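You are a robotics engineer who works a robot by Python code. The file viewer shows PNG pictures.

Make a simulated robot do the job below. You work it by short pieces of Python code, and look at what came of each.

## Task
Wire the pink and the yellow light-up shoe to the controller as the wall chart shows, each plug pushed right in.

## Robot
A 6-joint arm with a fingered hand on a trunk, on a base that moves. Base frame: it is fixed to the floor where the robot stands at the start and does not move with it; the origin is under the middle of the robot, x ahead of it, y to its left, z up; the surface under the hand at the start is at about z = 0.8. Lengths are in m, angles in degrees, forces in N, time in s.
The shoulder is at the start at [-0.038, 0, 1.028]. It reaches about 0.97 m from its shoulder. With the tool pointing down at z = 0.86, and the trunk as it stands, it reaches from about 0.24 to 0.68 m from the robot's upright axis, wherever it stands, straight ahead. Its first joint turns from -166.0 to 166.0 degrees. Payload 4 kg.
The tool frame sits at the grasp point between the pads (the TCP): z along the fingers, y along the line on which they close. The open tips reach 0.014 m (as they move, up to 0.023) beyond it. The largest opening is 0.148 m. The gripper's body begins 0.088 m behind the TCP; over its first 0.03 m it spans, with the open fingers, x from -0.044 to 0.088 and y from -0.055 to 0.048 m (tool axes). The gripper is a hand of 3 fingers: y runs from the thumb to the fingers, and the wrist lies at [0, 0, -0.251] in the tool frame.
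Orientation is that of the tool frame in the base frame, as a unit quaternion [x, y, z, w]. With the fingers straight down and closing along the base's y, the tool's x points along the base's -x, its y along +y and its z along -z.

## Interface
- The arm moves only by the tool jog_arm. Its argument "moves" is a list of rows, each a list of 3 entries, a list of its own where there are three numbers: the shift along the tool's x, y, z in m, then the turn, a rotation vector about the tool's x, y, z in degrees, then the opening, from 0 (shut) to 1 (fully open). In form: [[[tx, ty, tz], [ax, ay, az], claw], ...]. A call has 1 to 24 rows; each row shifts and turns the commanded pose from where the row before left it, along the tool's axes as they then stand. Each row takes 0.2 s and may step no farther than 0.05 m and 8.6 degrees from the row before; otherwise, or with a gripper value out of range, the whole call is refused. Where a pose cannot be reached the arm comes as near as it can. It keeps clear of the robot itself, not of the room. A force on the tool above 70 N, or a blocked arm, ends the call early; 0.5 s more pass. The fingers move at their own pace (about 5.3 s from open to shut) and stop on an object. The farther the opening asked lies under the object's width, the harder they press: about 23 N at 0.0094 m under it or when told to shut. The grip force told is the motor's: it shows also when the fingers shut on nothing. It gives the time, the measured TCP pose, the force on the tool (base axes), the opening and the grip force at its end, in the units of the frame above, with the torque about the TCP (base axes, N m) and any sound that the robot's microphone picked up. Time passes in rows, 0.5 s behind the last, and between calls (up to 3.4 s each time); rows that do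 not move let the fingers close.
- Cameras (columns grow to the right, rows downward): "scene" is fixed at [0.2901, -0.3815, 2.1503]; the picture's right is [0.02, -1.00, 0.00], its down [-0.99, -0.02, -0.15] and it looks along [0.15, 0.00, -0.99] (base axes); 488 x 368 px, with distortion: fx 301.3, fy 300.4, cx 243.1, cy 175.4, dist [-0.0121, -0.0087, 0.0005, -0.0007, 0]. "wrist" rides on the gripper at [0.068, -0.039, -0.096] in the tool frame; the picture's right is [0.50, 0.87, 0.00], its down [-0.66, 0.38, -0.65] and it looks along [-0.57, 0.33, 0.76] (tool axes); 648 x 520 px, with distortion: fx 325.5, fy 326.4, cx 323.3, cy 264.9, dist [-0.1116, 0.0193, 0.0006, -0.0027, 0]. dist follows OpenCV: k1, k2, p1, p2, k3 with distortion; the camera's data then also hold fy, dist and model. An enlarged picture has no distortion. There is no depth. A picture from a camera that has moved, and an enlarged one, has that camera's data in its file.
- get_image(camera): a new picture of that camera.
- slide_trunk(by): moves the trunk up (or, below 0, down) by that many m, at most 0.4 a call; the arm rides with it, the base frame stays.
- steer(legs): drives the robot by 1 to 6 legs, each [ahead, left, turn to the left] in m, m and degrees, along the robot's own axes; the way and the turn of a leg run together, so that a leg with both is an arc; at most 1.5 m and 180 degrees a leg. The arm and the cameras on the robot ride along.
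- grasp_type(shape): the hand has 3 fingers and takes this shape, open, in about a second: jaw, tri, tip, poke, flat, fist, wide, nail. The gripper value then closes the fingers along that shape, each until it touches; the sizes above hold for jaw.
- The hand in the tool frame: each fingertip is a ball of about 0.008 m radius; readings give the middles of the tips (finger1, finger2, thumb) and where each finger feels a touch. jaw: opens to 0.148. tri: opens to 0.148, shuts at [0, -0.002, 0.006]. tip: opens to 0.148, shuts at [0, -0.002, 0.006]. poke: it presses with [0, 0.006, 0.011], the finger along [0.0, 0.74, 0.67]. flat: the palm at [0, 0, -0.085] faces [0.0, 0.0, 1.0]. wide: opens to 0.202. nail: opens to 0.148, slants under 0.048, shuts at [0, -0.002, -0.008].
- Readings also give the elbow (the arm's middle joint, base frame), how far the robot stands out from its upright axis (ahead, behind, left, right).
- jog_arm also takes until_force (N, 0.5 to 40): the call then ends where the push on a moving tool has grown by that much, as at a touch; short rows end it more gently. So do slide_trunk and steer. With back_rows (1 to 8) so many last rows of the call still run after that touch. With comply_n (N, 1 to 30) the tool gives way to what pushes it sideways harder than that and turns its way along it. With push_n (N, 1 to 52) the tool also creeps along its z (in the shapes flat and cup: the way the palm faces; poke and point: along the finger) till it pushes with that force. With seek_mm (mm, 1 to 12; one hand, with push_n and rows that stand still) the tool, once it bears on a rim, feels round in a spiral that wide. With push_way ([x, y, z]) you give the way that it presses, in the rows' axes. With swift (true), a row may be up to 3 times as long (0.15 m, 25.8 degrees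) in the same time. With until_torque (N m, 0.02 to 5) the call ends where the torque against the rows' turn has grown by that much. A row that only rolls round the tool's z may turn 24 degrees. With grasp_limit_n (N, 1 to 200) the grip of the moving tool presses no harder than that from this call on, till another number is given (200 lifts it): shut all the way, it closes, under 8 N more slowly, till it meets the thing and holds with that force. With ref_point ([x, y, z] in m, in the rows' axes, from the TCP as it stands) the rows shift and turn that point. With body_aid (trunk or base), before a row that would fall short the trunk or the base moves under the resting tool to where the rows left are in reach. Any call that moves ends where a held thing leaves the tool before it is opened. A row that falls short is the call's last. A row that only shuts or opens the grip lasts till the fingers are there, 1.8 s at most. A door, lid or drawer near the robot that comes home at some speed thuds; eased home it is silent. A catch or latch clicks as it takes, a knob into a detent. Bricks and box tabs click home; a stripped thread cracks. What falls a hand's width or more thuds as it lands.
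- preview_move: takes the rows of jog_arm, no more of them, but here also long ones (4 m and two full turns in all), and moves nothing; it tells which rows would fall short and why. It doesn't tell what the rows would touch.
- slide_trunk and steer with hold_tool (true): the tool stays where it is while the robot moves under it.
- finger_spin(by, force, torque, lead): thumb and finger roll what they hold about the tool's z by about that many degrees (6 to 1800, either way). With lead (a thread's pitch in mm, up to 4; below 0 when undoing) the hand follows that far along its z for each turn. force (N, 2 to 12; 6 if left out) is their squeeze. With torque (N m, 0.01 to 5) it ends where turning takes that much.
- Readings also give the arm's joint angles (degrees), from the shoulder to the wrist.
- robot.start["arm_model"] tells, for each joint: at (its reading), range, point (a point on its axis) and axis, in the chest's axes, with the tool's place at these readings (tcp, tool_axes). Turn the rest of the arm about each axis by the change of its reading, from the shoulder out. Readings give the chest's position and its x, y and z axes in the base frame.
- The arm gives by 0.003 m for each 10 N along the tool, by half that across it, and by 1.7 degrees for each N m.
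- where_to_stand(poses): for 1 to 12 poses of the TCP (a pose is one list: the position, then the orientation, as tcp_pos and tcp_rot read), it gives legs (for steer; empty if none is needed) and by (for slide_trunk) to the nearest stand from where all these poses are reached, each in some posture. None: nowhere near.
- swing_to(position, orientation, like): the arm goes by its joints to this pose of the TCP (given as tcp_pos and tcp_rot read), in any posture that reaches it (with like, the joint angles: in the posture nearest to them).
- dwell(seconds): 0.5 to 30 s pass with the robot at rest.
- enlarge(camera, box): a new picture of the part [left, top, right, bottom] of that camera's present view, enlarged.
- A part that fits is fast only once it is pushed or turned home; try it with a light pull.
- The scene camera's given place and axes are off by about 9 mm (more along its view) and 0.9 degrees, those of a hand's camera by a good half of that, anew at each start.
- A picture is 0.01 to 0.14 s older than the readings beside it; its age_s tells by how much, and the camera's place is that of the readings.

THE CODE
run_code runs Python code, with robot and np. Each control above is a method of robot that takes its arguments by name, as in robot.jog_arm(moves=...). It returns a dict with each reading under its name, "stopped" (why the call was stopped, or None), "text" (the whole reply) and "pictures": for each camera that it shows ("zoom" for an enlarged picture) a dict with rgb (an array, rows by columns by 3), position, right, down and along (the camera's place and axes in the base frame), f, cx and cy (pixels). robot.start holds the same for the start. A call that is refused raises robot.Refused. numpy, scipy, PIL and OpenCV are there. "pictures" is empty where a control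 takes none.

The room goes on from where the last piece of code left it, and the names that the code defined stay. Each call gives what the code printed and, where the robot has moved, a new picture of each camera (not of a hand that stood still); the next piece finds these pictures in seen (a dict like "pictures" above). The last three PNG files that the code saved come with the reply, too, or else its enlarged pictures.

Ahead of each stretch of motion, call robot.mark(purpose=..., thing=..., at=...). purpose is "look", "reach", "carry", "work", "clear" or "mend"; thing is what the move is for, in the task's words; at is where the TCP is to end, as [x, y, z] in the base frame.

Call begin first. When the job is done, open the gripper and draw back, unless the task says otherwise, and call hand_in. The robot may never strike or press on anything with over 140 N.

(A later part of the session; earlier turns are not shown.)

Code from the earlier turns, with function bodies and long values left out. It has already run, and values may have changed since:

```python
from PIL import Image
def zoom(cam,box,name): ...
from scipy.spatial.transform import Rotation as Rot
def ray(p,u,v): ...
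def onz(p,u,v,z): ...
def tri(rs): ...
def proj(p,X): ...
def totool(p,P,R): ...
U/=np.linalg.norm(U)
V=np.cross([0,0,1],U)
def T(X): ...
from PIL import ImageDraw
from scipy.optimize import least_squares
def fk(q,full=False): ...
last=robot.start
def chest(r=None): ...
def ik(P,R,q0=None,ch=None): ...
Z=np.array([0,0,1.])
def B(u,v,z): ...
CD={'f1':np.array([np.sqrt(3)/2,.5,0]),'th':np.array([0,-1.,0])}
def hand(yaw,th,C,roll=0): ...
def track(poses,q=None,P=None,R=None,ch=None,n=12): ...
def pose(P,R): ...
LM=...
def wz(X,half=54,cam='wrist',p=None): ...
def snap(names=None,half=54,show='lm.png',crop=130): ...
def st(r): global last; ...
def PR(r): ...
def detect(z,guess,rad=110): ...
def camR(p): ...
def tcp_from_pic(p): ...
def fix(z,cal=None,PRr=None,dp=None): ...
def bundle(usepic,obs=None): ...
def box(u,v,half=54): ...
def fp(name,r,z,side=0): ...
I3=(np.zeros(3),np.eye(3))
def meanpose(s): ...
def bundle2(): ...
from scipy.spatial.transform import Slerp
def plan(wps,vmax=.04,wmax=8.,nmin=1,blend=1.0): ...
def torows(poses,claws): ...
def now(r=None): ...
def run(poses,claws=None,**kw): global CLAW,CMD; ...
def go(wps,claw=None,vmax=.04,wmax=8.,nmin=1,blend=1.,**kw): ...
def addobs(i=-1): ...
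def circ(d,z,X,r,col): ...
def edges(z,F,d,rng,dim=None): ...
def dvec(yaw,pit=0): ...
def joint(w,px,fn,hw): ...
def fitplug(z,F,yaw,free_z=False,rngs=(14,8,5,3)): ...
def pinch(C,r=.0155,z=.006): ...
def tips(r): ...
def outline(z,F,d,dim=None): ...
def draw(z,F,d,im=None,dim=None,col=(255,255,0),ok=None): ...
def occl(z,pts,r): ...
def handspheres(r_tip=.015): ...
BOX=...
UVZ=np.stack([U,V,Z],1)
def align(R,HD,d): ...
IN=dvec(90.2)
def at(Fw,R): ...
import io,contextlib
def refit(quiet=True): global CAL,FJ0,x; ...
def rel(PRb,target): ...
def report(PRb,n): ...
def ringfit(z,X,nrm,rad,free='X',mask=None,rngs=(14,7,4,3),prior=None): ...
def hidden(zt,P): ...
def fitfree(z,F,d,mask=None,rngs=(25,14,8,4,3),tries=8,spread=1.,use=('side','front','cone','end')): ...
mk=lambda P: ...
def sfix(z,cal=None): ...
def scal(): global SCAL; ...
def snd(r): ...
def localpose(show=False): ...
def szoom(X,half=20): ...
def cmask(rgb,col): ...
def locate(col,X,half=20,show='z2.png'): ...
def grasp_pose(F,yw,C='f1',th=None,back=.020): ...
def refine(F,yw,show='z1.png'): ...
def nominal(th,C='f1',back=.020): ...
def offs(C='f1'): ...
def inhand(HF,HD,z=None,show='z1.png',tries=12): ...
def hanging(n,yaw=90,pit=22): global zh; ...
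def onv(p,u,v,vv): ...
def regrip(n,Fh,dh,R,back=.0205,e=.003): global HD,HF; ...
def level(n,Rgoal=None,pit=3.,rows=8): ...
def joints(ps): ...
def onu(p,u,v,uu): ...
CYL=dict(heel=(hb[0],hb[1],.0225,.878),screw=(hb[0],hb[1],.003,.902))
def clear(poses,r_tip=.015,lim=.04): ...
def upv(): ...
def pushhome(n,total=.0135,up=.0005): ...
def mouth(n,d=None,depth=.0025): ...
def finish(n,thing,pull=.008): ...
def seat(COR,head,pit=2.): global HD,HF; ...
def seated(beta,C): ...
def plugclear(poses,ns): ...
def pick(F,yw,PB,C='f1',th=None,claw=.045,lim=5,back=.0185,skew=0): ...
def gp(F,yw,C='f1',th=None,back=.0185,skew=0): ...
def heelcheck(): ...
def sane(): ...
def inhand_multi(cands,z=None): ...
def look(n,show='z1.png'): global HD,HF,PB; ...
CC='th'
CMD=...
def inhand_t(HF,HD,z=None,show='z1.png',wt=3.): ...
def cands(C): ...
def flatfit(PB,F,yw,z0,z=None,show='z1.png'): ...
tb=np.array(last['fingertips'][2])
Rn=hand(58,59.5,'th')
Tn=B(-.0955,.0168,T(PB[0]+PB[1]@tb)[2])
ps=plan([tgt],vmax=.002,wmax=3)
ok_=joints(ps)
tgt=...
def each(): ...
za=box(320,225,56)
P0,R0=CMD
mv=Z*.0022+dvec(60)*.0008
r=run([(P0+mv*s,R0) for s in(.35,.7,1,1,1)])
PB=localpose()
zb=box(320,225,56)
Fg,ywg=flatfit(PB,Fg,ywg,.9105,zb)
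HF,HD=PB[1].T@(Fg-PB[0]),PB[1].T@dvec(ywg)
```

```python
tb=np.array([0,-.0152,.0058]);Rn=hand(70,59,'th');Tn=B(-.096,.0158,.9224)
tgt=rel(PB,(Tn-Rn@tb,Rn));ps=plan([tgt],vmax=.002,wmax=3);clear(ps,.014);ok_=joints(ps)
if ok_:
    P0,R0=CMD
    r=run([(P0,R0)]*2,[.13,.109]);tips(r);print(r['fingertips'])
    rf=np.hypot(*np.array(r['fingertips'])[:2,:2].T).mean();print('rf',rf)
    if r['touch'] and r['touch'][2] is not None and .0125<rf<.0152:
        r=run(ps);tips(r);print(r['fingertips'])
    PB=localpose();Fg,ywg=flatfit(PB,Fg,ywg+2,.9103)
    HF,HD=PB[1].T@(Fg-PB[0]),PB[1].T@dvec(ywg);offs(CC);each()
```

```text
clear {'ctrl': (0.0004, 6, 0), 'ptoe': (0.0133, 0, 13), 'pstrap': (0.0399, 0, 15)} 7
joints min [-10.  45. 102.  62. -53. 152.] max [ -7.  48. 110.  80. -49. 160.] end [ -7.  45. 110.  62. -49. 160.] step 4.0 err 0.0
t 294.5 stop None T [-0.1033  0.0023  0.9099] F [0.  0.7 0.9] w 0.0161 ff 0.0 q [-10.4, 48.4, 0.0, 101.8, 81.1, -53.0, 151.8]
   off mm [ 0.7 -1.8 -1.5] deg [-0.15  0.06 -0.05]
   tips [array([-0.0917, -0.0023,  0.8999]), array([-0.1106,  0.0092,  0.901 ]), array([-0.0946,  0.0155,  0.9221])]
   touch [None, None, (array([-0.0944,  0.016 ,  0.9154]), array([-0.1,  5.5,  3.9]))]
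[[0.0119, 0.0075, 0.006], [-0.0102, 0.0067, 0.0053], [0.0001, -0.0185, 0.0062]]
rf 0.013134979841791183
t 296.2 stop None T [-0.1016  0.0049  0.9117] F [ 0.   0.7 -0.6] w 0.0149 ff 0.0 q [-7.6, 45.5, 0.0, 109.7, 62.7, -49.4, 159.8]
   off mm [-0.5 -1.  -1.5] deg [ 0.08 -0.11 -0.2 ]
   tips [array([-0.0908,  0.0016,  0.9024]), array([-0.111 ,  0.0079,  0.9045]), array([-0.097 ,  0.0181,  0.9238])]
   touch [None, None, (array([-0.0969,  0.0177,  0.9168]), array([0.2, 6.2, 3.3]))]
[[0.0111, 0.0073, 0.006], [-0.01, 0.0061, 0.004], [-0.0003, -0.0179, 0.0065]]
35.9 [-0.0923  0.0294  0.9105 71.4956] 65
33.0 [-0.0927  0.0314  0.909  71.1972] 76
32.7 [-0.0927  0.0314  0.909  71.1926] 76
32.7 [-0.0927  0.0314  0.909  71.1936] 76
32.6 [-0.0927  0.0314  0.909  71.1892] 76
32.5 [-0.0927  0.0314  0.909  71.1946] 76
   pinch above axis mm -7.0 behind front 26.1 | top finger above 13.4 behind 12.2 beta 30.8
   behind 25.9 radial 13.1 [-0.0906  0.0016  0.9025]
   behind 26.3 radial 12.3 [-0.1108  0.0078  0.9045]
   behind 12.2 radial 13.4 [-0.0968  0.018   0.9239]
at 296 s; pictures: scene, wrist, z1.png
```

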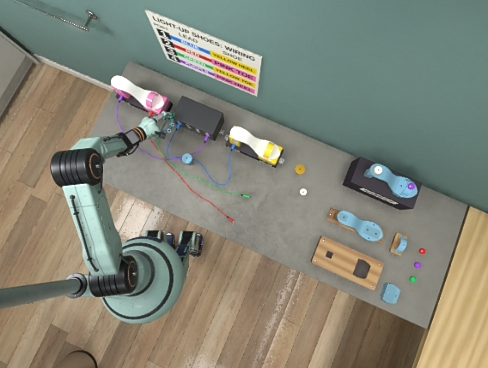

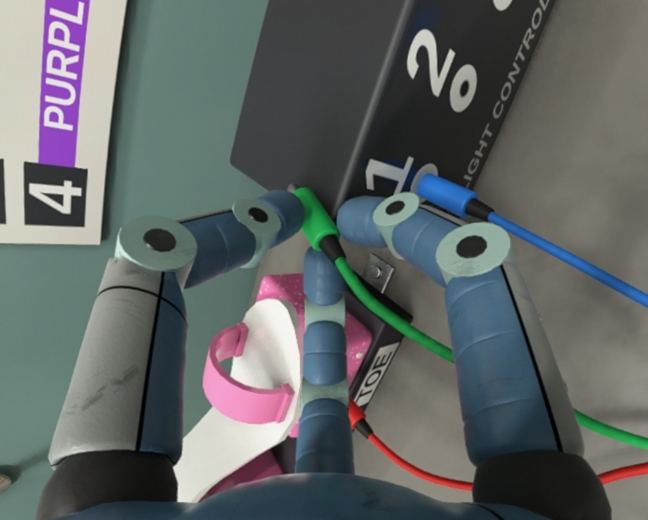

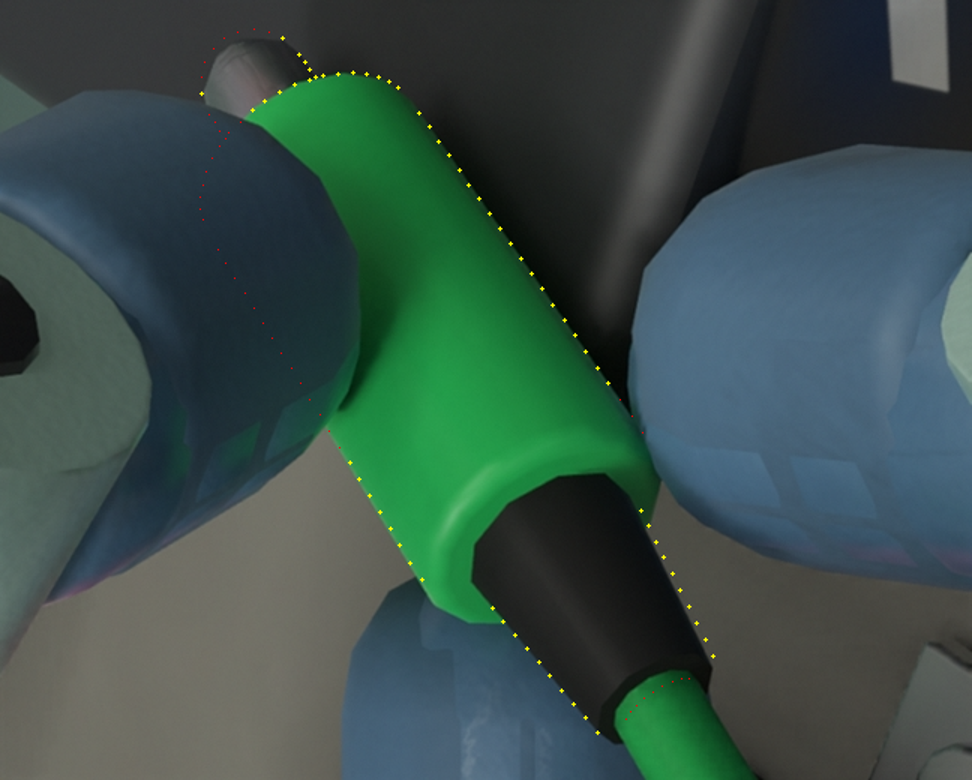

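```python
z=box(320,225,56);HF,HD=inhand(HF,HD,z);offs(CC);each();print((PB[1]@HD)@UVZ)
print(BOX,CYL)
def quiet(f,*a,**k):
    with contextlib.redirect_stdout(io.StringIO()):return f(*a,**k)
for C,off in (('th',0),('th',.0035),('f1',0)):
  for be in (30,34,38,42):
    best=[]
    for roll in range(-90,91,5):
        hf,hd=seated(be,C);hf=hf+CD[C]*off+hd*(.002 if off else 0);R=hand(90.2,90-be,C,roll)
        ps_=[(LM['p3']-IN*s-R@hf,R) for s in(.016,.008,0)]
        o=quiet(clear,ps_,.0133);o.pop('ctrl');k=min(o,key=lambda k:o[k][0]);pc=plugclear(ps_,['p1','p4','pT'])
        best.append((min(o[k][0]*1000,min(pc)),roll,k,o[k],pc))
    best.sort(key=lambda t:-t[0]);print(C,off,be,best[0],best[1][:2],best[2][:2])
```

```text
in hand: score 51.8 of 81 med 0.29 shift mm [ 0.3 -0.6  0.1] turn 3.3 F [-0.0004 -0.0123  0.0244] d [-0.0606 -0.4676  0.8819]
   pinch above axis mm -7.8 behind front 26.1 | top finger above 13.3 behind 13.2 beta 27.9
   behind 26.1 radial 13.2 [-0.0906  0.0016  0.9025]
   behind 26.0 radial 13.1 [-0.1108  0.0078  0.9045]
   behind 13.2 radial 13.3 [-0.0968  0.018   0.9239]
[ 0.2874  0.9565 -0.0493]
{'ctrl': ((-0.1013, 0.0105, 0.8), (0.099, 0.118, 0.906)), 'pbase': ((-0.41, 0.01, 0.8), (-0.145, 0.1, 0.838)), 'ptoe': ((-0.26, 0.0097, 0.8), (-0.155, 0.09, 0.888)), 'pheel': ((-0.4, 0.018, 0.8), (-0.29, 0.08, 0.965)), 'ybase': ((0.15, 0.012, 0.8), (0.41, 0.1, 0.838)), 'ytoe': ((0.3, 0.0116, 0.8), (0.395, 0.09, 0.886)), 'yheel': ((0.169, 0.025, 0.8), (0.216, 0.075, 0.97)), 'wall': ((-2, 0.229, 0), (2, 0.3, 3)), 'sample': ((0.708, 0.066, 0.8), (1.02, 0.19, 0.94)), 'table': ((-0.444, -0.37, 0.7), (1.26, 0.2, 0.8)), 'ystrap': ((0.32, 0.016, 0.8), (0.355, 0.08, 0.925)), 'pstrap': ((-0.24, 0.015, 0.8), (-0.205, 0.08, 0.925)), 'sshoe': ((0.745, 0.09, 0.8), (1.0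, 0.17, 1.05)), 'ysole': ((0.163, 0.018, 0.945), (0.28, 0.08, 0.985))} {'heel': (np.float64(0.03479759176188561), np.float64(-0.12252998646013002), 0.0225, 0.878), 'screw': (np.float64(0.03479759176188561), np.float64(-0.12252998646013002), 0.003, 0.902)}
th 0 30 (-2.6, -80, 'heel', (-0.0026, 1, 31), [7, 27, 121]) (-3.5, -75) (-4.6, -70)
th 0 34 (2.2, -70, 'heel', (0.0022, 1, 31), [6, 25, 116]) (1, -75) (0.9, -65)
th 0 38 (5.6, -60, 'heel', (0.0056, 1, 31), [9, 24, 117]) (3.7, -55) (3, -65)
th 0 42 (9.799999999999999, -55, 'heel', (0.0098, 0, 31), [10, 23, 116]) (8.200000000000001, -50) (6.8999999999999995, -45)
th 0.0035 30 (-5.3, -80, 'heel', (-0.0053, 2, 31), [10, 24, 125]) (-6.1000000000000005, -85) (-6.2, -75)
th 0.0035 34 (1.8, -80, 'heel', (0.0018, 1, 31), [4, 25, 114]) (0.8, -75) (-0.4, -70)
th 0.0035 38 (4.8, -65, 'heel', (0.0048, 1, 31), [6, 22, 115]) (4, -70) (3.1, -60)
th 0.0035 42 (8, -60, 'heel', (0.0093, 1, 31), [8, 21, 111]) (7.4, -55) (5.7, -50)
f1 0 30 (-5.4, -70, 'table', (-0.0054, 0, 119), [11, 25, 96]) (-5.7, -65) (-6.8999999999999995, -60)
f1 0 34 (0.9, -65, 'heel', (0.0009, 1, 37), [8, 24, 86]) (-0.6, -60) (-2.2, -55)
f1 0 38 (5.6, -60, 'heel', (0.0056, 1, 37), [8, 24, 78]) (3.7, -55) (3, -65)
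f1 0 42 (9.799999999999999, -55, 'heel', (0.0098, 0, 37), [10, 23, 74]) (8.200000000000001, -50) (6.8999999999999995, -45)
at 296 s; pictures: z1.png
```

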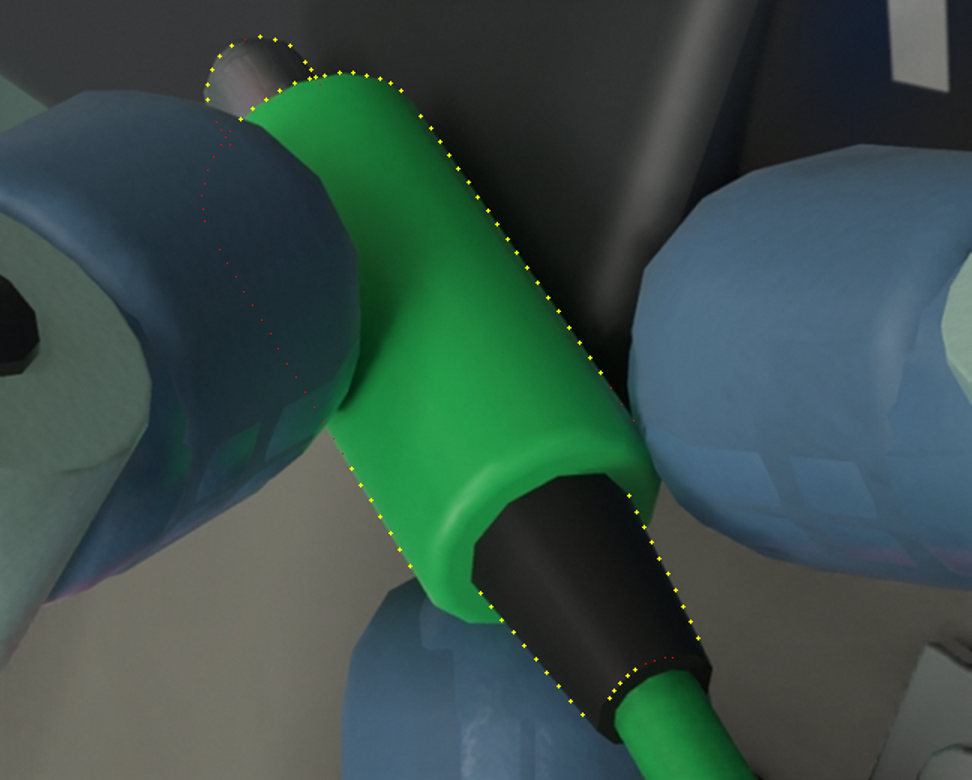

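```python
za=box(320,225,56)
r=run([tuple(CMD)]*2,.13);tips(r);print(r['fingertips'],r.get('mean force'))
PB=localpose();zb=box(320,225,56);HF,HD=inhand(HF,HD,zb);offs(CC);each();print(T(PB[0]+PB[1]@HF),(PB[1]@HD)@UVZ)
Image.fromarray((za['rgb']//2+zb['rgb']//2)).resize((972,780)).save('z2.png')
```

```text
t 297.2 stop None T [-0.1015  0.0049  0.9117] F [0.4 0.2 0.7] w 0.018 ff 0.1 q [-7.6, 45.6, 0.0, 109.7, 62.7, -49.4, 159.8]
   off mm [-0.4 -0.9 -1.5] deg [ 0.02 -0.07 -0.25]
   tips [array([-0.0867,  0.0004,  0.9017]), array([-0.1143,  0.0095,  0.902 ]), array([-0.0962,  0.0189,  0.9234])]
[[0.0153, 0.0078, 0.0066], [-0.0137, 0.008, 0.0055], [0.0, -0.0181, 0.0075]] [-0.19, 0.03, -0.04]
in hand: score 55.3 of 86 med 0.21 shift mm [-0.4  0.3  0.5] turn 5.0 F [ 0.0006 -0.0129  0.0244] d [ 0.0107 -0.5115  0.8592]
   pinch above axis mm -8.5 behind front 26.4 | top finger above 13.1 behind 11.9 beta 30.8
   behind 25.7 radial 17.3 [-0.0865  0.0004  0.9017]
   behind 27.1 radial 16.3 [-0.1141  0.0095  0.9021]
   behind 11.9 radial 13.1 [-0.096   0.0189  0.9235]
[-0.0913  0.0298  0.9104] [ 0.356   0.9345 -0.001 ]
at 297 s; pictures: scene, wrist, z1.png, z2.png
```

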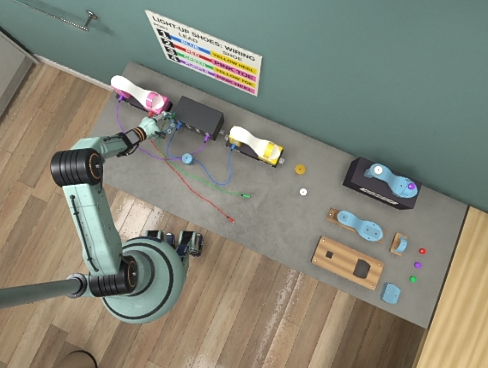

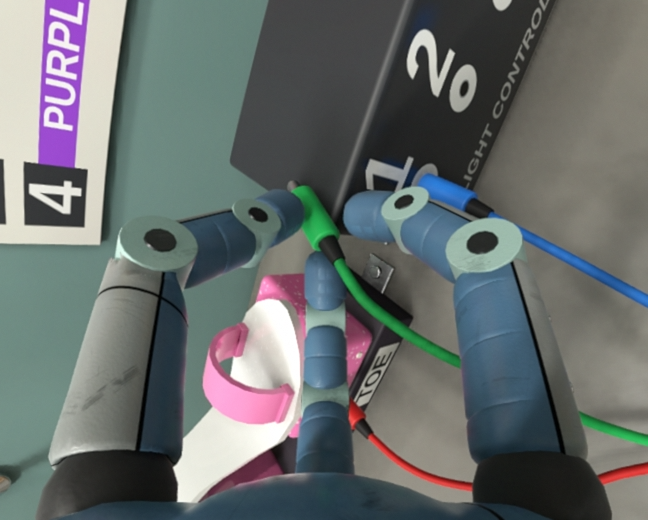

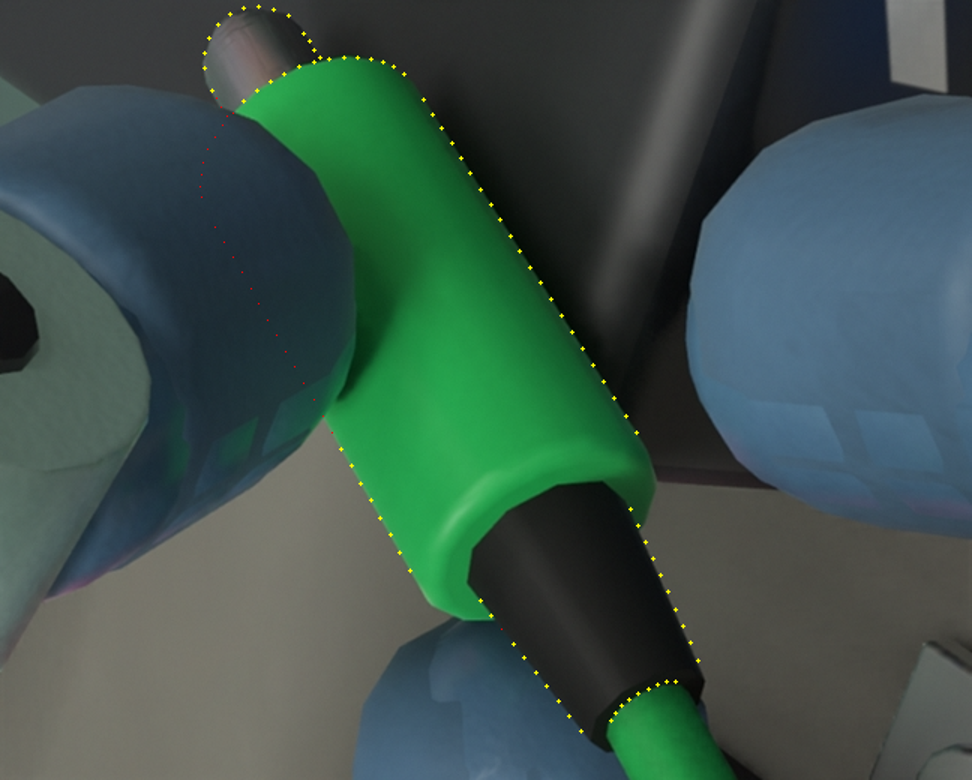

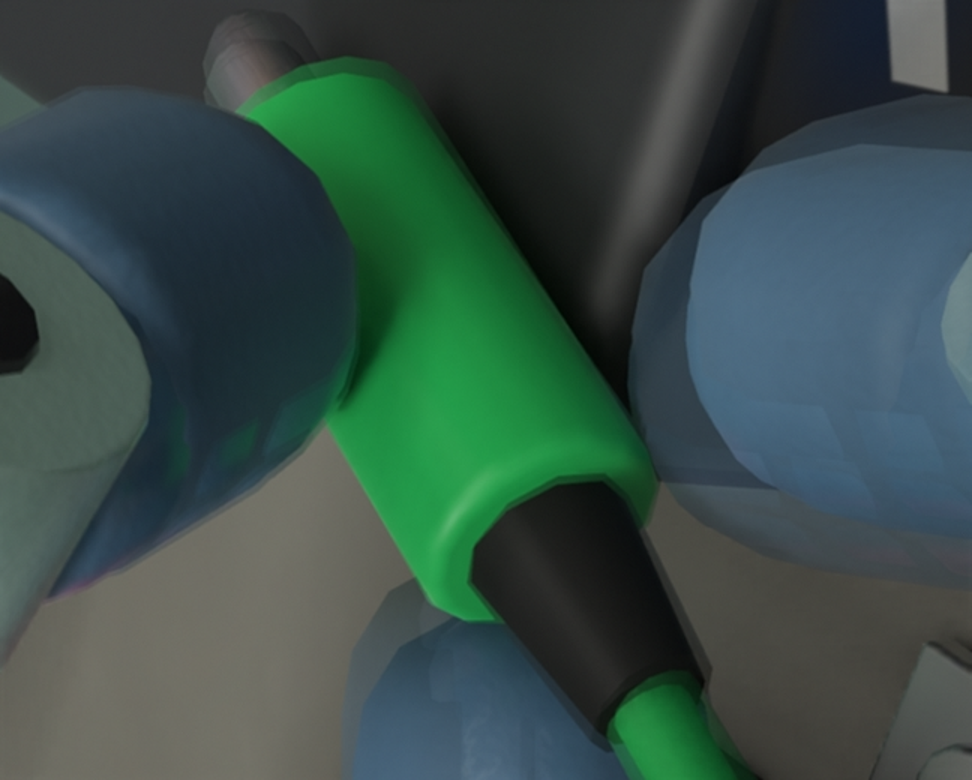

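```python
Fg=PB[0]+PB[1]@HF;dg=PB[1]@HD;ywg=np.degrees(np.arctan2(dg@V,dg@U))
def regrip_pose(Fg,ywg,beta=37,back=.0227,h=.003):
    R=hand(ywg,90-beta,CC);return (Fg-dvec(ywg)*back-Z*h-R@pinch(CC,.0146),R)
tgt=rel(PB,regrip_pose(Fg,ywg));print(T(tgt[0]),T(CMD[0]));joints([tgt])
mid=(CMD[0]+(tgt[0]-CMD[0])*.3+Z*.0012,Slerp([0,1],Rot.from_matrix([CMD[1],tgt[1]]))(.3).as_matrix())
r=run([(CMD[0]+Z*.0012,CMD[1]),mid]);tips(r)
PB=localpose();zb=box(322,230,58);HF,HD=inhand(PB[1].T@(Fg-PB[0]),PB[1].T@dg,zb);offs(CC);each();print(T(PB[0]+PB[1]@HF),(PB[1]@HD)@UVZ)
```

```text
[-0.0994  0.0092  0.9183] [-0.1013  0.0051  0.9132]
Traceback (most recent call last):
  File "code114", line 4, in <module>
    tgt=rel(PB,regrip_pose(Fg,ywg));print(T(tgt[0]),T(CMD[0]));joints([tgt])
                                                               ~~~~~~^^^^^^^
  File "code62", line 5, in joints
    qs=np.array(qs);print('joints min',qs.min(0).round(0),'max',qs.max(0).round(0),'end',qs[-1].round(0),'step',np.abs(np.diff(qs,axis=0)).max().round(0),'err',round(em,4))
                                                                                                                ~~~~~~~~~~~~~~~~~~~~~~~~~~~~~~^^
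ValueError: zero-size array to reduction operation maximum which has no identity
at 297 s; pictures: none, as the robot has not moved
```

```python
mid=(CMD[0]+(tgt[0]-CMD[0])*.3+Z*.0008,Slerp([0,1],Rot.from_matrix([CMD[1],tgt[1]]))(.3).as_matrix())
if joints([mid,tgt]):
    r=run([(CMD[0]+Z*.0012,CMD[1]),mid]);tips(r)
    PB=localpose();zb=box(322,230,58);HF,HD=inhand(PB[1].T@(Fg-PB[0]),PB[1].T@dg,zb);offs(CC);each();print(T(PB[0]+PB[1]@HF),(PB[1]@HD)@UVZ)
```

```text
joints min [ -7.  43. 108.  64. -47. 152.] max [ -6.  44. 109.  69. -41. 158.] end [ -6.  43. 108.  69. -41. 152.] step 6.0 err 0.0
t 298.1 stop None T [-0.1004  0.0049  0.9145] F [0.  0.  0.8] w 0.018 ff 0.1 q [-7.0, 44.4, 0.0, 109.4, 64.1, -46.5, 157.9]
   off mm [-0.8 -1.2 -1.3] deg [-0.08  0.16 -0.14]
   tips [array([-0.0875,  0.0002,  0.9032]), array([-0.1143,  0.0101,  0.9046]), array([-0.0959,  0.0202,  0.9254])]
in hand: score 49.1 of 86 med 0.34 shift mm [ 0.2 -0.5 -1.4] turn 5.9 F [ 0.0011 -0.0128  0.0219] d [ 0.0462 -0.6195  0.7836]
   pinch above axis mm -6.8 behind front 25.8 | top finger above 13.1 behind 8.1 beta 38.3
   behind 25.3 radial 16.7 [-0.0866  0.0003  0.9035]
   behind 26.4 radial 14.9 [-0.1134  0.0102  0.9049]
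   behind 8.1 radial 13.1 [-0.095   0.0203  0.9257]
[-0.0908  0.0286  0.9135] [0.3887 0.9164 0.0951]
at 298 s; pictures: scene, wrist, z1.png
```

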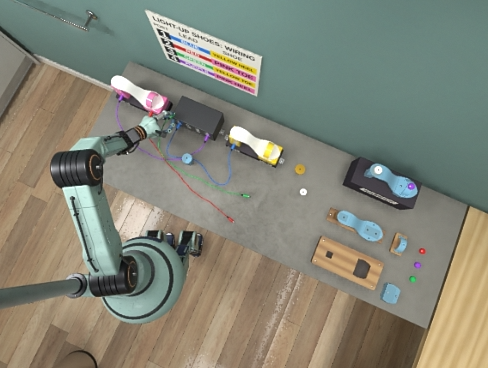

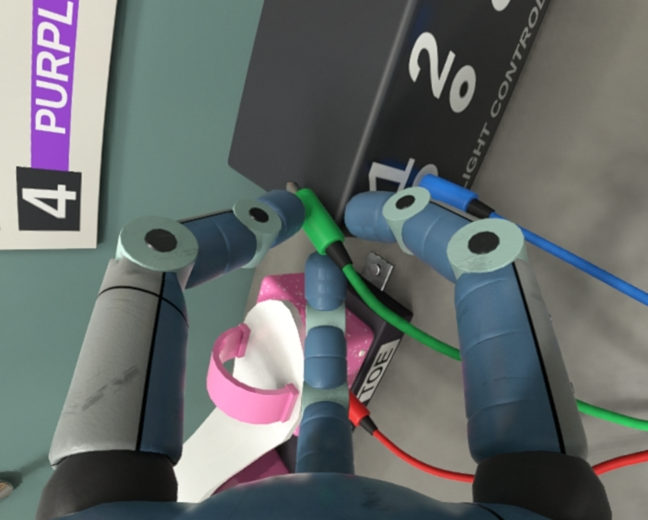

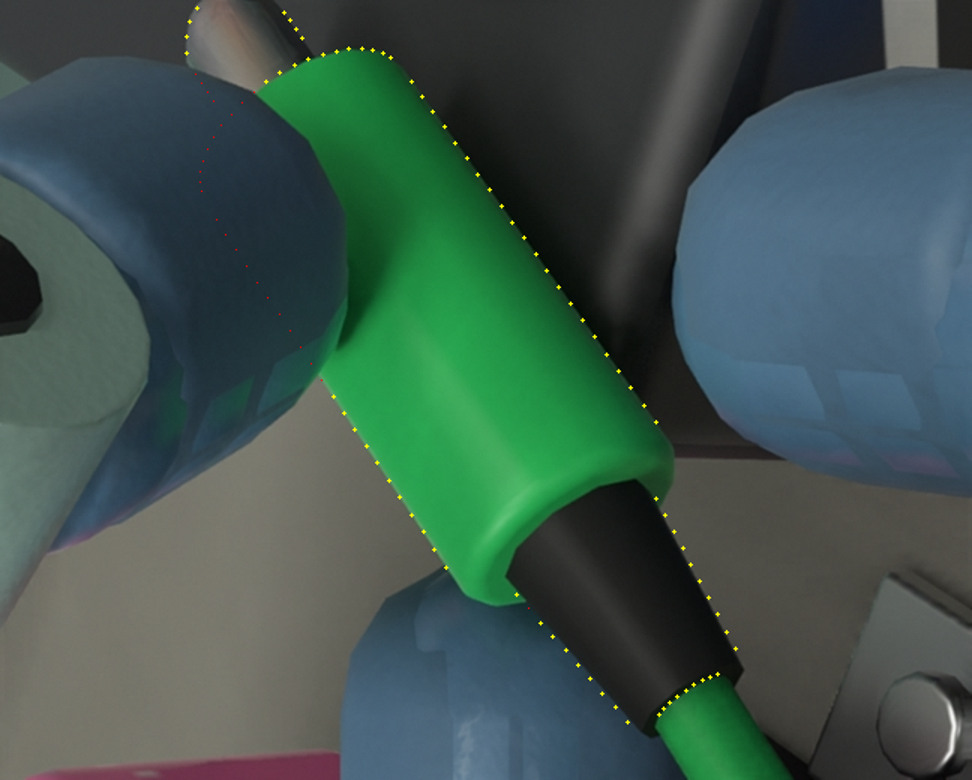

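```python
tgt=rel(PB,regrip_pose(Fg,ywg,37,.0228,.0034));print(T(tgt[0]),T(CMD[0]))
sl=Slerp([0,1],Rot.from_matrix([CMD[1],tgt[1]]));ps=[(CMD[0]+(tgt[0]-CMD[0])*s,sl(s).as_matrix()) for s in(.4,.8,1)]
r=run(ps,[.13,.102,.102]);tips(r);print(r['fingertips'])
PB=localpose();zb=box(325,226,64);HF,HD=inhand(PB[1].T@(Fg+Z*.003-PB[0]),PB[1].T@dvec(ywg,9),zb);offs(CC);each();print(T(PB[0]+PB[1]@HF),(PB[1]@HD)@UVZ)
print('err',((PB[0]-regrip_pose(Fg,ywg,37,.0228,.0034)[0])@UVZ*1000).round(1))
```

```text
[-0.0997  0.0093  0.9174] [-0.1007  0.0063  0.9156]
t 299.2 stop None T [-0.0998  0.0068  0.9159] F [ 0.5 -4.1 -1. ] w 0.0166 ff 3.7 q [-6.1, 42.9, 0.0, 107.9, 69.3, -41.4, 152.0]
   off mm [ 0.1 -2.3 -1.4] deg [-0.13  0.19 -0.15]
   tips [array([-0.0876,  0.0012,  0.9066]), array([-0.11  ,  0.0113,  0.908 ]), array([-0.0951,  0.0187,  0.9235])]
   touch [(array([-0.0854,  0.009 ,  0.9047]), array([-0.7, -3.4,  7.6])), (array([-0.1049,  0.0089,  0.9095]), array([ 5.6, -1. , -1.2])), (array([-0.0944,  0.0177,  0.9175]), array([1. , 5.2, 3.1]))]
[[0.0132, 0.0082, 0.0048], [-0.0113, 0.0062, 0.0051], [0.0, -0.0136, 0.0055]]
in hand: score 49.9 of 82 med 0.33 shift mm [ 1.  -0.4 -1.3] turn 9.9 F [ 0.0014 -0.0103  0.022 ] d [ 0.0089 -0.5901  0.8073]
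   pinch above axis mm -4.1 behind front 24.1 | top finger above 12.3 behind 11.4 beta 36.2
   behind 24.7 radial 12.9 [-0.0883  0.0015  0.9066]
   behind 23.5 radial 13.0 [-0.1106  0.0116  0.908 ]
   behind 11.4 radial 12.4 [-0.0957  0.019   0.9236]
[-0.0904  0.0289  0.9111] [ 0.3644  0.9311 -0.0156]
err [-0.6 -0.9 -0.4]
at 299 s; pictures: scene, wrist, z1.png
```

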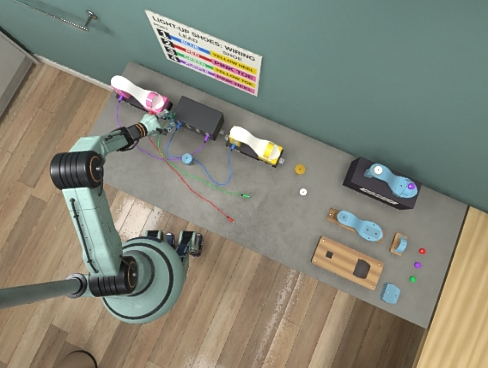

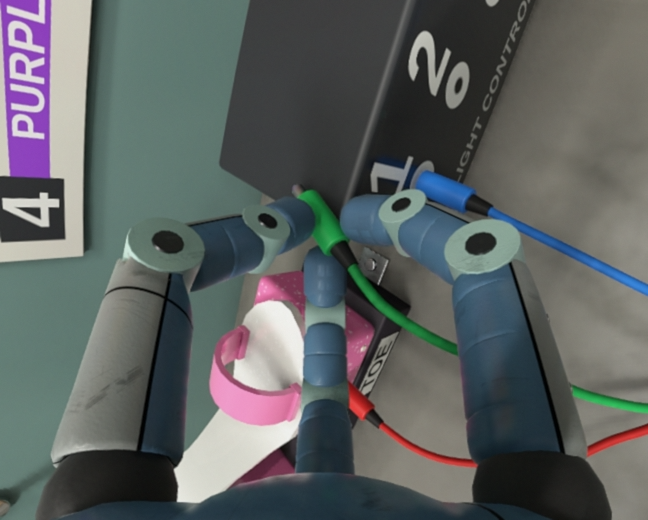

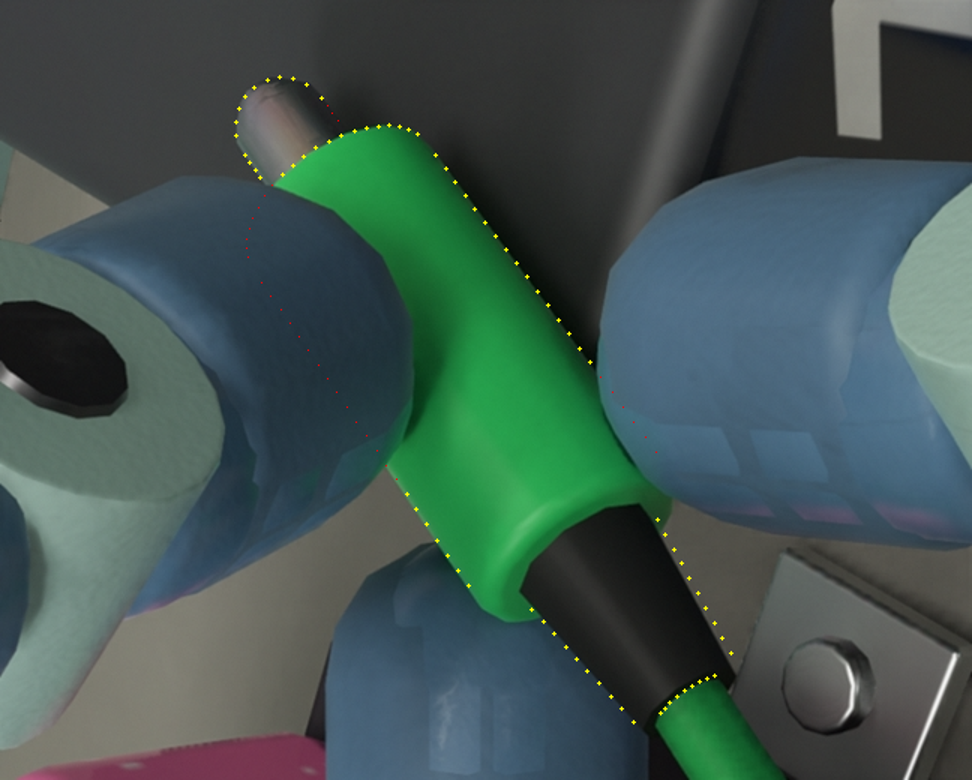

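```python
P0,R0=CMD
robot.mark(purpose='carry',thing='green lead plug',at=list(map(float,P0+Z*.012-V*.006)))
r=run([(P0-V*.001,R0)]*2+[(P0-V*.002+Z*.0005,R0),(P0-V*.0025+Z*.002,R0),(P0-V*.0035+Z*.005,R0),(P0-V*.005+Z*.009,R0)],.02,grasp_limit_n=5);tips(r);print(r['fingertips'])
PB=localpose();HF,HD=inhand(HF,HD,box(325,226,64));offs(CC);each();sane();print(T(PB[0]+PB[1]@HF),(PB[1]@HD)@UVZ)
zs=szoom(PB[0]+PB[1]@np.array([0,0,-.1]),32);im=Image.fromarray(zs['rgb']).resize((1464,1104),Image.BICUBIC);dr=ImageDraw.Draw(im)
for s_ in handspheres(.014)[27:27+18*5]:
    X=s_[:3].copy();X[:2]*=.049/.042;p=proj(zs,PB[0]+PB[1]@X)[0]*3+1;dr.ellipse([p[0]-2,p[1]-2,p[0]+2,p[1]+2],fill=(255,0,0))
im.save('a.png')
```

```text
t 300.9 stop None T [-0.0994  0.0016  0.9253] F [-0.4 -0.2  0.2] w 0.0159 ff 3.9 q [-6.3, 41.4, 0.0, 109.2, 69.5, -41.4, 151.7]
   off mm [ 0.5 -2.  -2.3] deg [-0.05  0.21 -0.01]
   tips [array([-0.0877, -0.0021,  0.9148]), array([-0.1102,  0.007 ,  0.9165]), array([-0.0961,  0.013 ,  0.9329])]
   touch [(array([-0.0937,  0.0007,  0.9183]), array([-6.6, -3. , -1.7])), (array([-0.1036,  0.004 ,  0.9179]), array([ 7.3, -0.8, -1.2])), (array([-0.095 ,  0.0121,  0.9249]), array([1.3, 6.7, 4.5]))]
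[[0.0123, 0.0074, 0.0056], [-0.012, 0.0058, 0.005], [-0.0009, -0.0137, 0.0036]]
in hand: score 48.6 of 82 med 0.4 shift mm [-0.2 -0.3 -0.1] turn 5.7 F [ 0.0013 -0.009   0.023 ] d [ 0.0162 -0.5076  0.8614]
   pinch above axis mm -4.4 behind front 23.1 | top finger above 13.9 behind 14.3 beta 30.5
   behind 23.1 radial 12.5 [-0.088  -0.001   0.9153]
   behind 23.2 radial 13.5 [-0.1106  0.008   0.917 ]
   behind 14.3 radial 14.1 [-0.0964  0.014   0.9334]
   touch radii [5.1 6.1 5.9]
[-0.0899  0.025   0.918 ] [ 0.3664  0.9236 -0.1127]
at 301 s; pictures: scene, wrist, z1.png, a.png
```

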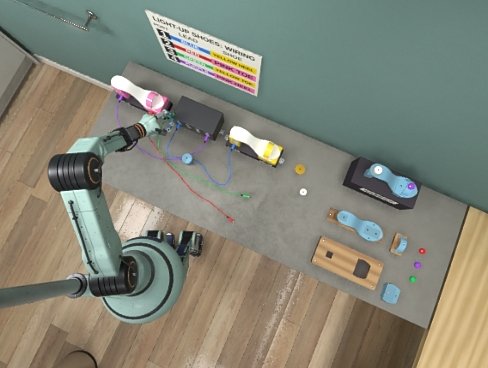

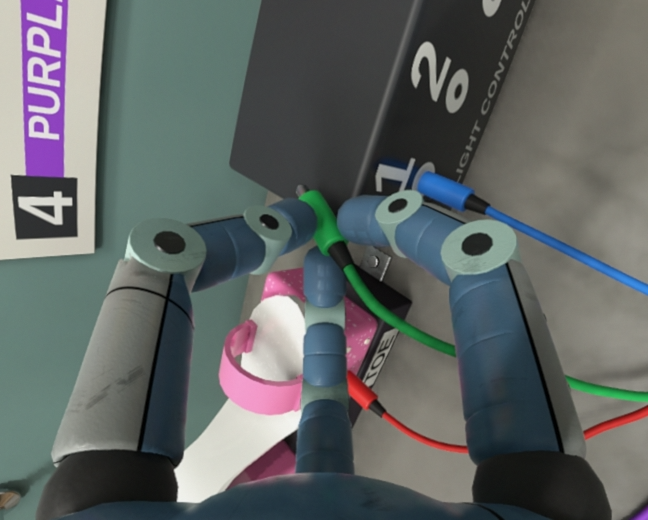

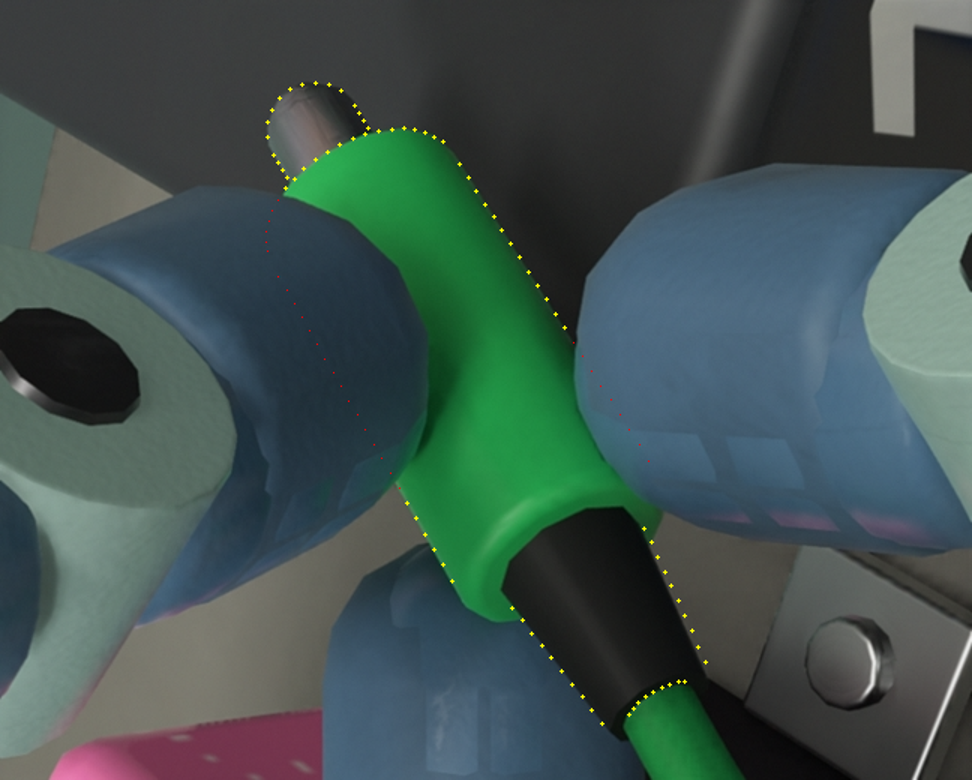

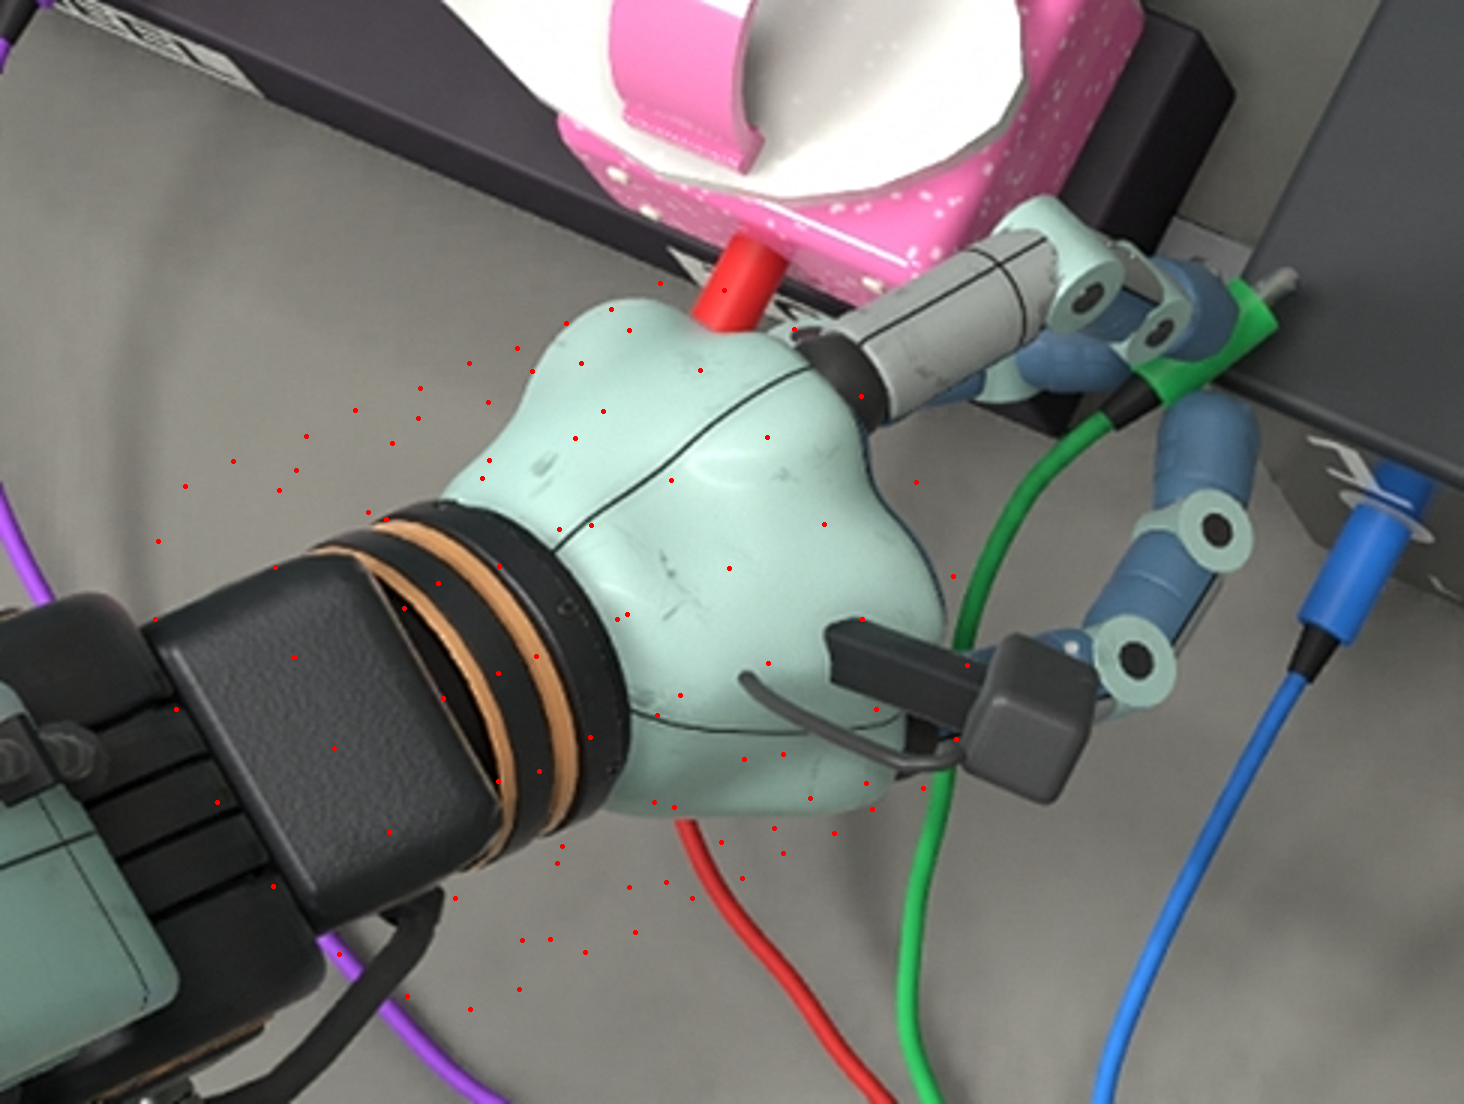

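```python
def sockR(be,roll):
    b0=np.degrees(np.arctan2(HD@CD[CC],HD[2]));R=hand(90.2,90-be,CC,roll);hd0=seated(b0,CC)[1]
    return align(R,HD,R@hd0)
def prepose(n,R,s):return (LM[n]-IN*s-R@(HF+HD*.0097),R)
def homepose(n,R,lift=.001):
    up=R@CD[CC];up=up-(up@IN)*IN;up/=np.linalg.norm(up);return (LM[n]-IN*.021+up*lift-R@(HF-HD*.021),R)
for be in(36,38,40):
  for roll in(-50,-55,-60,-65):
    R=sockR(be,roll);out=[]
    for p_ in (prepose('p3',R,.008),homepose('p3',R)):
        o=quiet(clear,[p_],.0138);out.append([o[k][0] for k in('heel','screw','table','ctrl')]+plugclear([p_],['p1','p4']))
    print(be,roll,out)
R3=sockR(38,-59)
wps=[at(B(-.088,-.012,.922),hand(72,52,'th',-8)),at(B(-.02,-.022,.905),sockR(40,-42)),at(B(.016,-.02,.875),sockR(39,-55)),prepose('p3',R3,.008)]
ps=plan(wps,vmax=.012,wmax=5);clear(ps,.0138);print(joints(ps));print(plugclear(ps,['p1','p4','pT']))
print([quiet(clear,[p_],.0138)['heel'][0] for p_ in ps])
```

```text
36 -50 [[0.0013, 0.0104, 0.0194, 0.0202, 35, 23], [0.0003, 0.0158, 0.0182, 0.0026, 21, 21]]
36 -55 [[0.0032, 0.0133, 0.0164, 0.0202, 30, 26], [0.0021, 0.0186, 0.0153, 0.0026, 16, 23]]
36 -60 [[0.0051, 0.0165, 0.0136, 0.0202, 25, 28], [0.0039, 0.0214, 0.0126, 0.0026, 12, 24]]
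36 -65 [[0.0068, 0.0198, 0.0109, 0.0202, 22, 30], [0.0055, 0.024, 0.0101, 0.0026, 6, 25]]
38 -50 [[0.0053, 0.0136, 0.0213, 0.0192, 33, 25], [0.0035, 0.0187, 0.0193, 0.0017, 20, 21]]
38 -55 [[0.0069, 0.0167, 0.018, 0.0192, 29, 27], [0.0053, 0.0216, 0.0163, 0.0017, 14, 23]]
38 -60 [[0.0088, 0.02, 0.015, 0.0192, 24, 29], [0.0072, 0.0246, 0.0135, 0.0017, 11, 24]]
38 -65 [[0.0108, 0.0234, 0.0121, 0.0192, 20, 31], [0.0089, 0.0274, 0.0109, 0.0017, 4, 25]]
40 -50 [[0.0095, 0.0171, 0.0231, 0.0178, 32, 27], [0.007, 0.0216, 0.0204, 0.0005, 19, 22]]
40 -55 [[0.011, 0.0202, 0.0196, 0.0178, 27, 29], [0.0086, 0.0247, 0.0173, 0.0005, 13, 23]]
40 -60 [[0.0128, 0.0236, 0.0164, 0.0178, 22, 31], [0.0104, 0.0278, 0.0143, 0.0005, 8, 24]]
40 -65 [[0.0147, 0.027, 0.0133, 0.0178, 18, 32], [0.0123, 0.0307, 0.0116, 0.0006, 3, 25]]
clear {'ctrl': (0.0073, 0, 9), 'ptoe': (0.0327, 0, 12), 'table': (0.0156, 19, 15), 'heel': (0.0084, 19, 31), 'screw': (0.0191, 18, 8)} 20
joints min [ -9.  39. 109.  60. -69. 112.] max [ -3.  58. 120.  73. -42. 151.] end [ -3.  58. 113.  60. -69. 112.] step 3.0 err 0.0
True
[25, 29, 77]
[0.1092, 0.1069, 0.1035, 0.0998, 0.095, 0.0887, 0.082, 0.0759, 0.0702, 0.0651, 0.0607, 0.0558, 0.05, 0.0434, 0.0369, 0.0305, 0.0209, 0.013, 0.0094, 0.0084]
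at 301 s; pictures: none, as the robot has not moved
```

```python
pp=prepose('p3',R3,.008);pp=(pp[0]+Z*.003,pp[1])
wps[-1]=pp;ps=plan(wps,vmax=.011,wmax=4.5)
robot.mark(purpose='carry',thing='green lead plug',at=list(map(float,pp[0])))
r=run(ps);tips(r)
HF,HD=inhand(HF,HD,box(325,226,64));offs(CC);sane()
snap(show=None);addobs();PB=refit();report(PB,'p3');clear([PB],.0138);heelcheck()
Image.fromarray(szoom(B(0,-.08,.86),45)['rgb']).resize((976,736)).save('z2.png')
```

```text
t 305.7 stop None T [ 0.013  -0.032   0.8608] F [-0.   0.5 -0.4] w 0.0147 ff 4.0 q [-2.6, 57.2, 0.0, 113.8, 59.9, -69.4, 112.0]
   off mm [-1.3 -1.6 -0.7] deg [0.08 0.04 0.12]
   tips [array([ 0.0272, -0.0315,  0.8664]), array([ 0.0133, -0.0314,  0.8465]), array([ 0.0071, -0.0201,  0.8636])]
   touch [(array([ 0.0214, -0.031 ,  0.8625]), array([-6.4, -2.7, -1.3])), (array([ 0.0156, -0.0315,  0.8518]), array([ 5.8, -0.5, -0.6])), (array([ 0.0134, -0.0219,  0.8606]), array([0.6, 6.6, 2.8]))]
in hand: score 48.9 of 80 med 0.37 shift mm [-1.6  0.4  2.7] turn 5.3 F [ 0.0002 -0.0069  0.0265] d [ 0.0393 -0.4284  0.9027]
   pinch above axis mm -3.2 behind front 24.9 | top finger above 13.9 behind 16.9 beta 25.4
   touch radii [6.7 5.7 6.8]
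53 p2 [-9.7 15.5] [4.4 6.9]
53 p3 [-8.2 13.1] [4.2 6.6]
cal [-1.9228  0.9097 -2.1498] [-0.3174 -0.3298 -0.0374] sd [0.2921 0.1879 0.4034] [0.0436 0.0376 0.05  ]
pin tip - socket mm [ 3.1 -7.8 -0.4] yaw 78.8 pitch -5.2
clear {'ctrl': (0.0203, 0, 21), 'table': (0.0182, 0, 15), 'heel': (0.0093, 0, 31), 'screw': (0.0194, 0, 8)} 1
heel top [ 0.0346 -0.1234  0.877 ] 0.0224
at 306 s; pictures: scene, wrist, z1.png, z2.png
```

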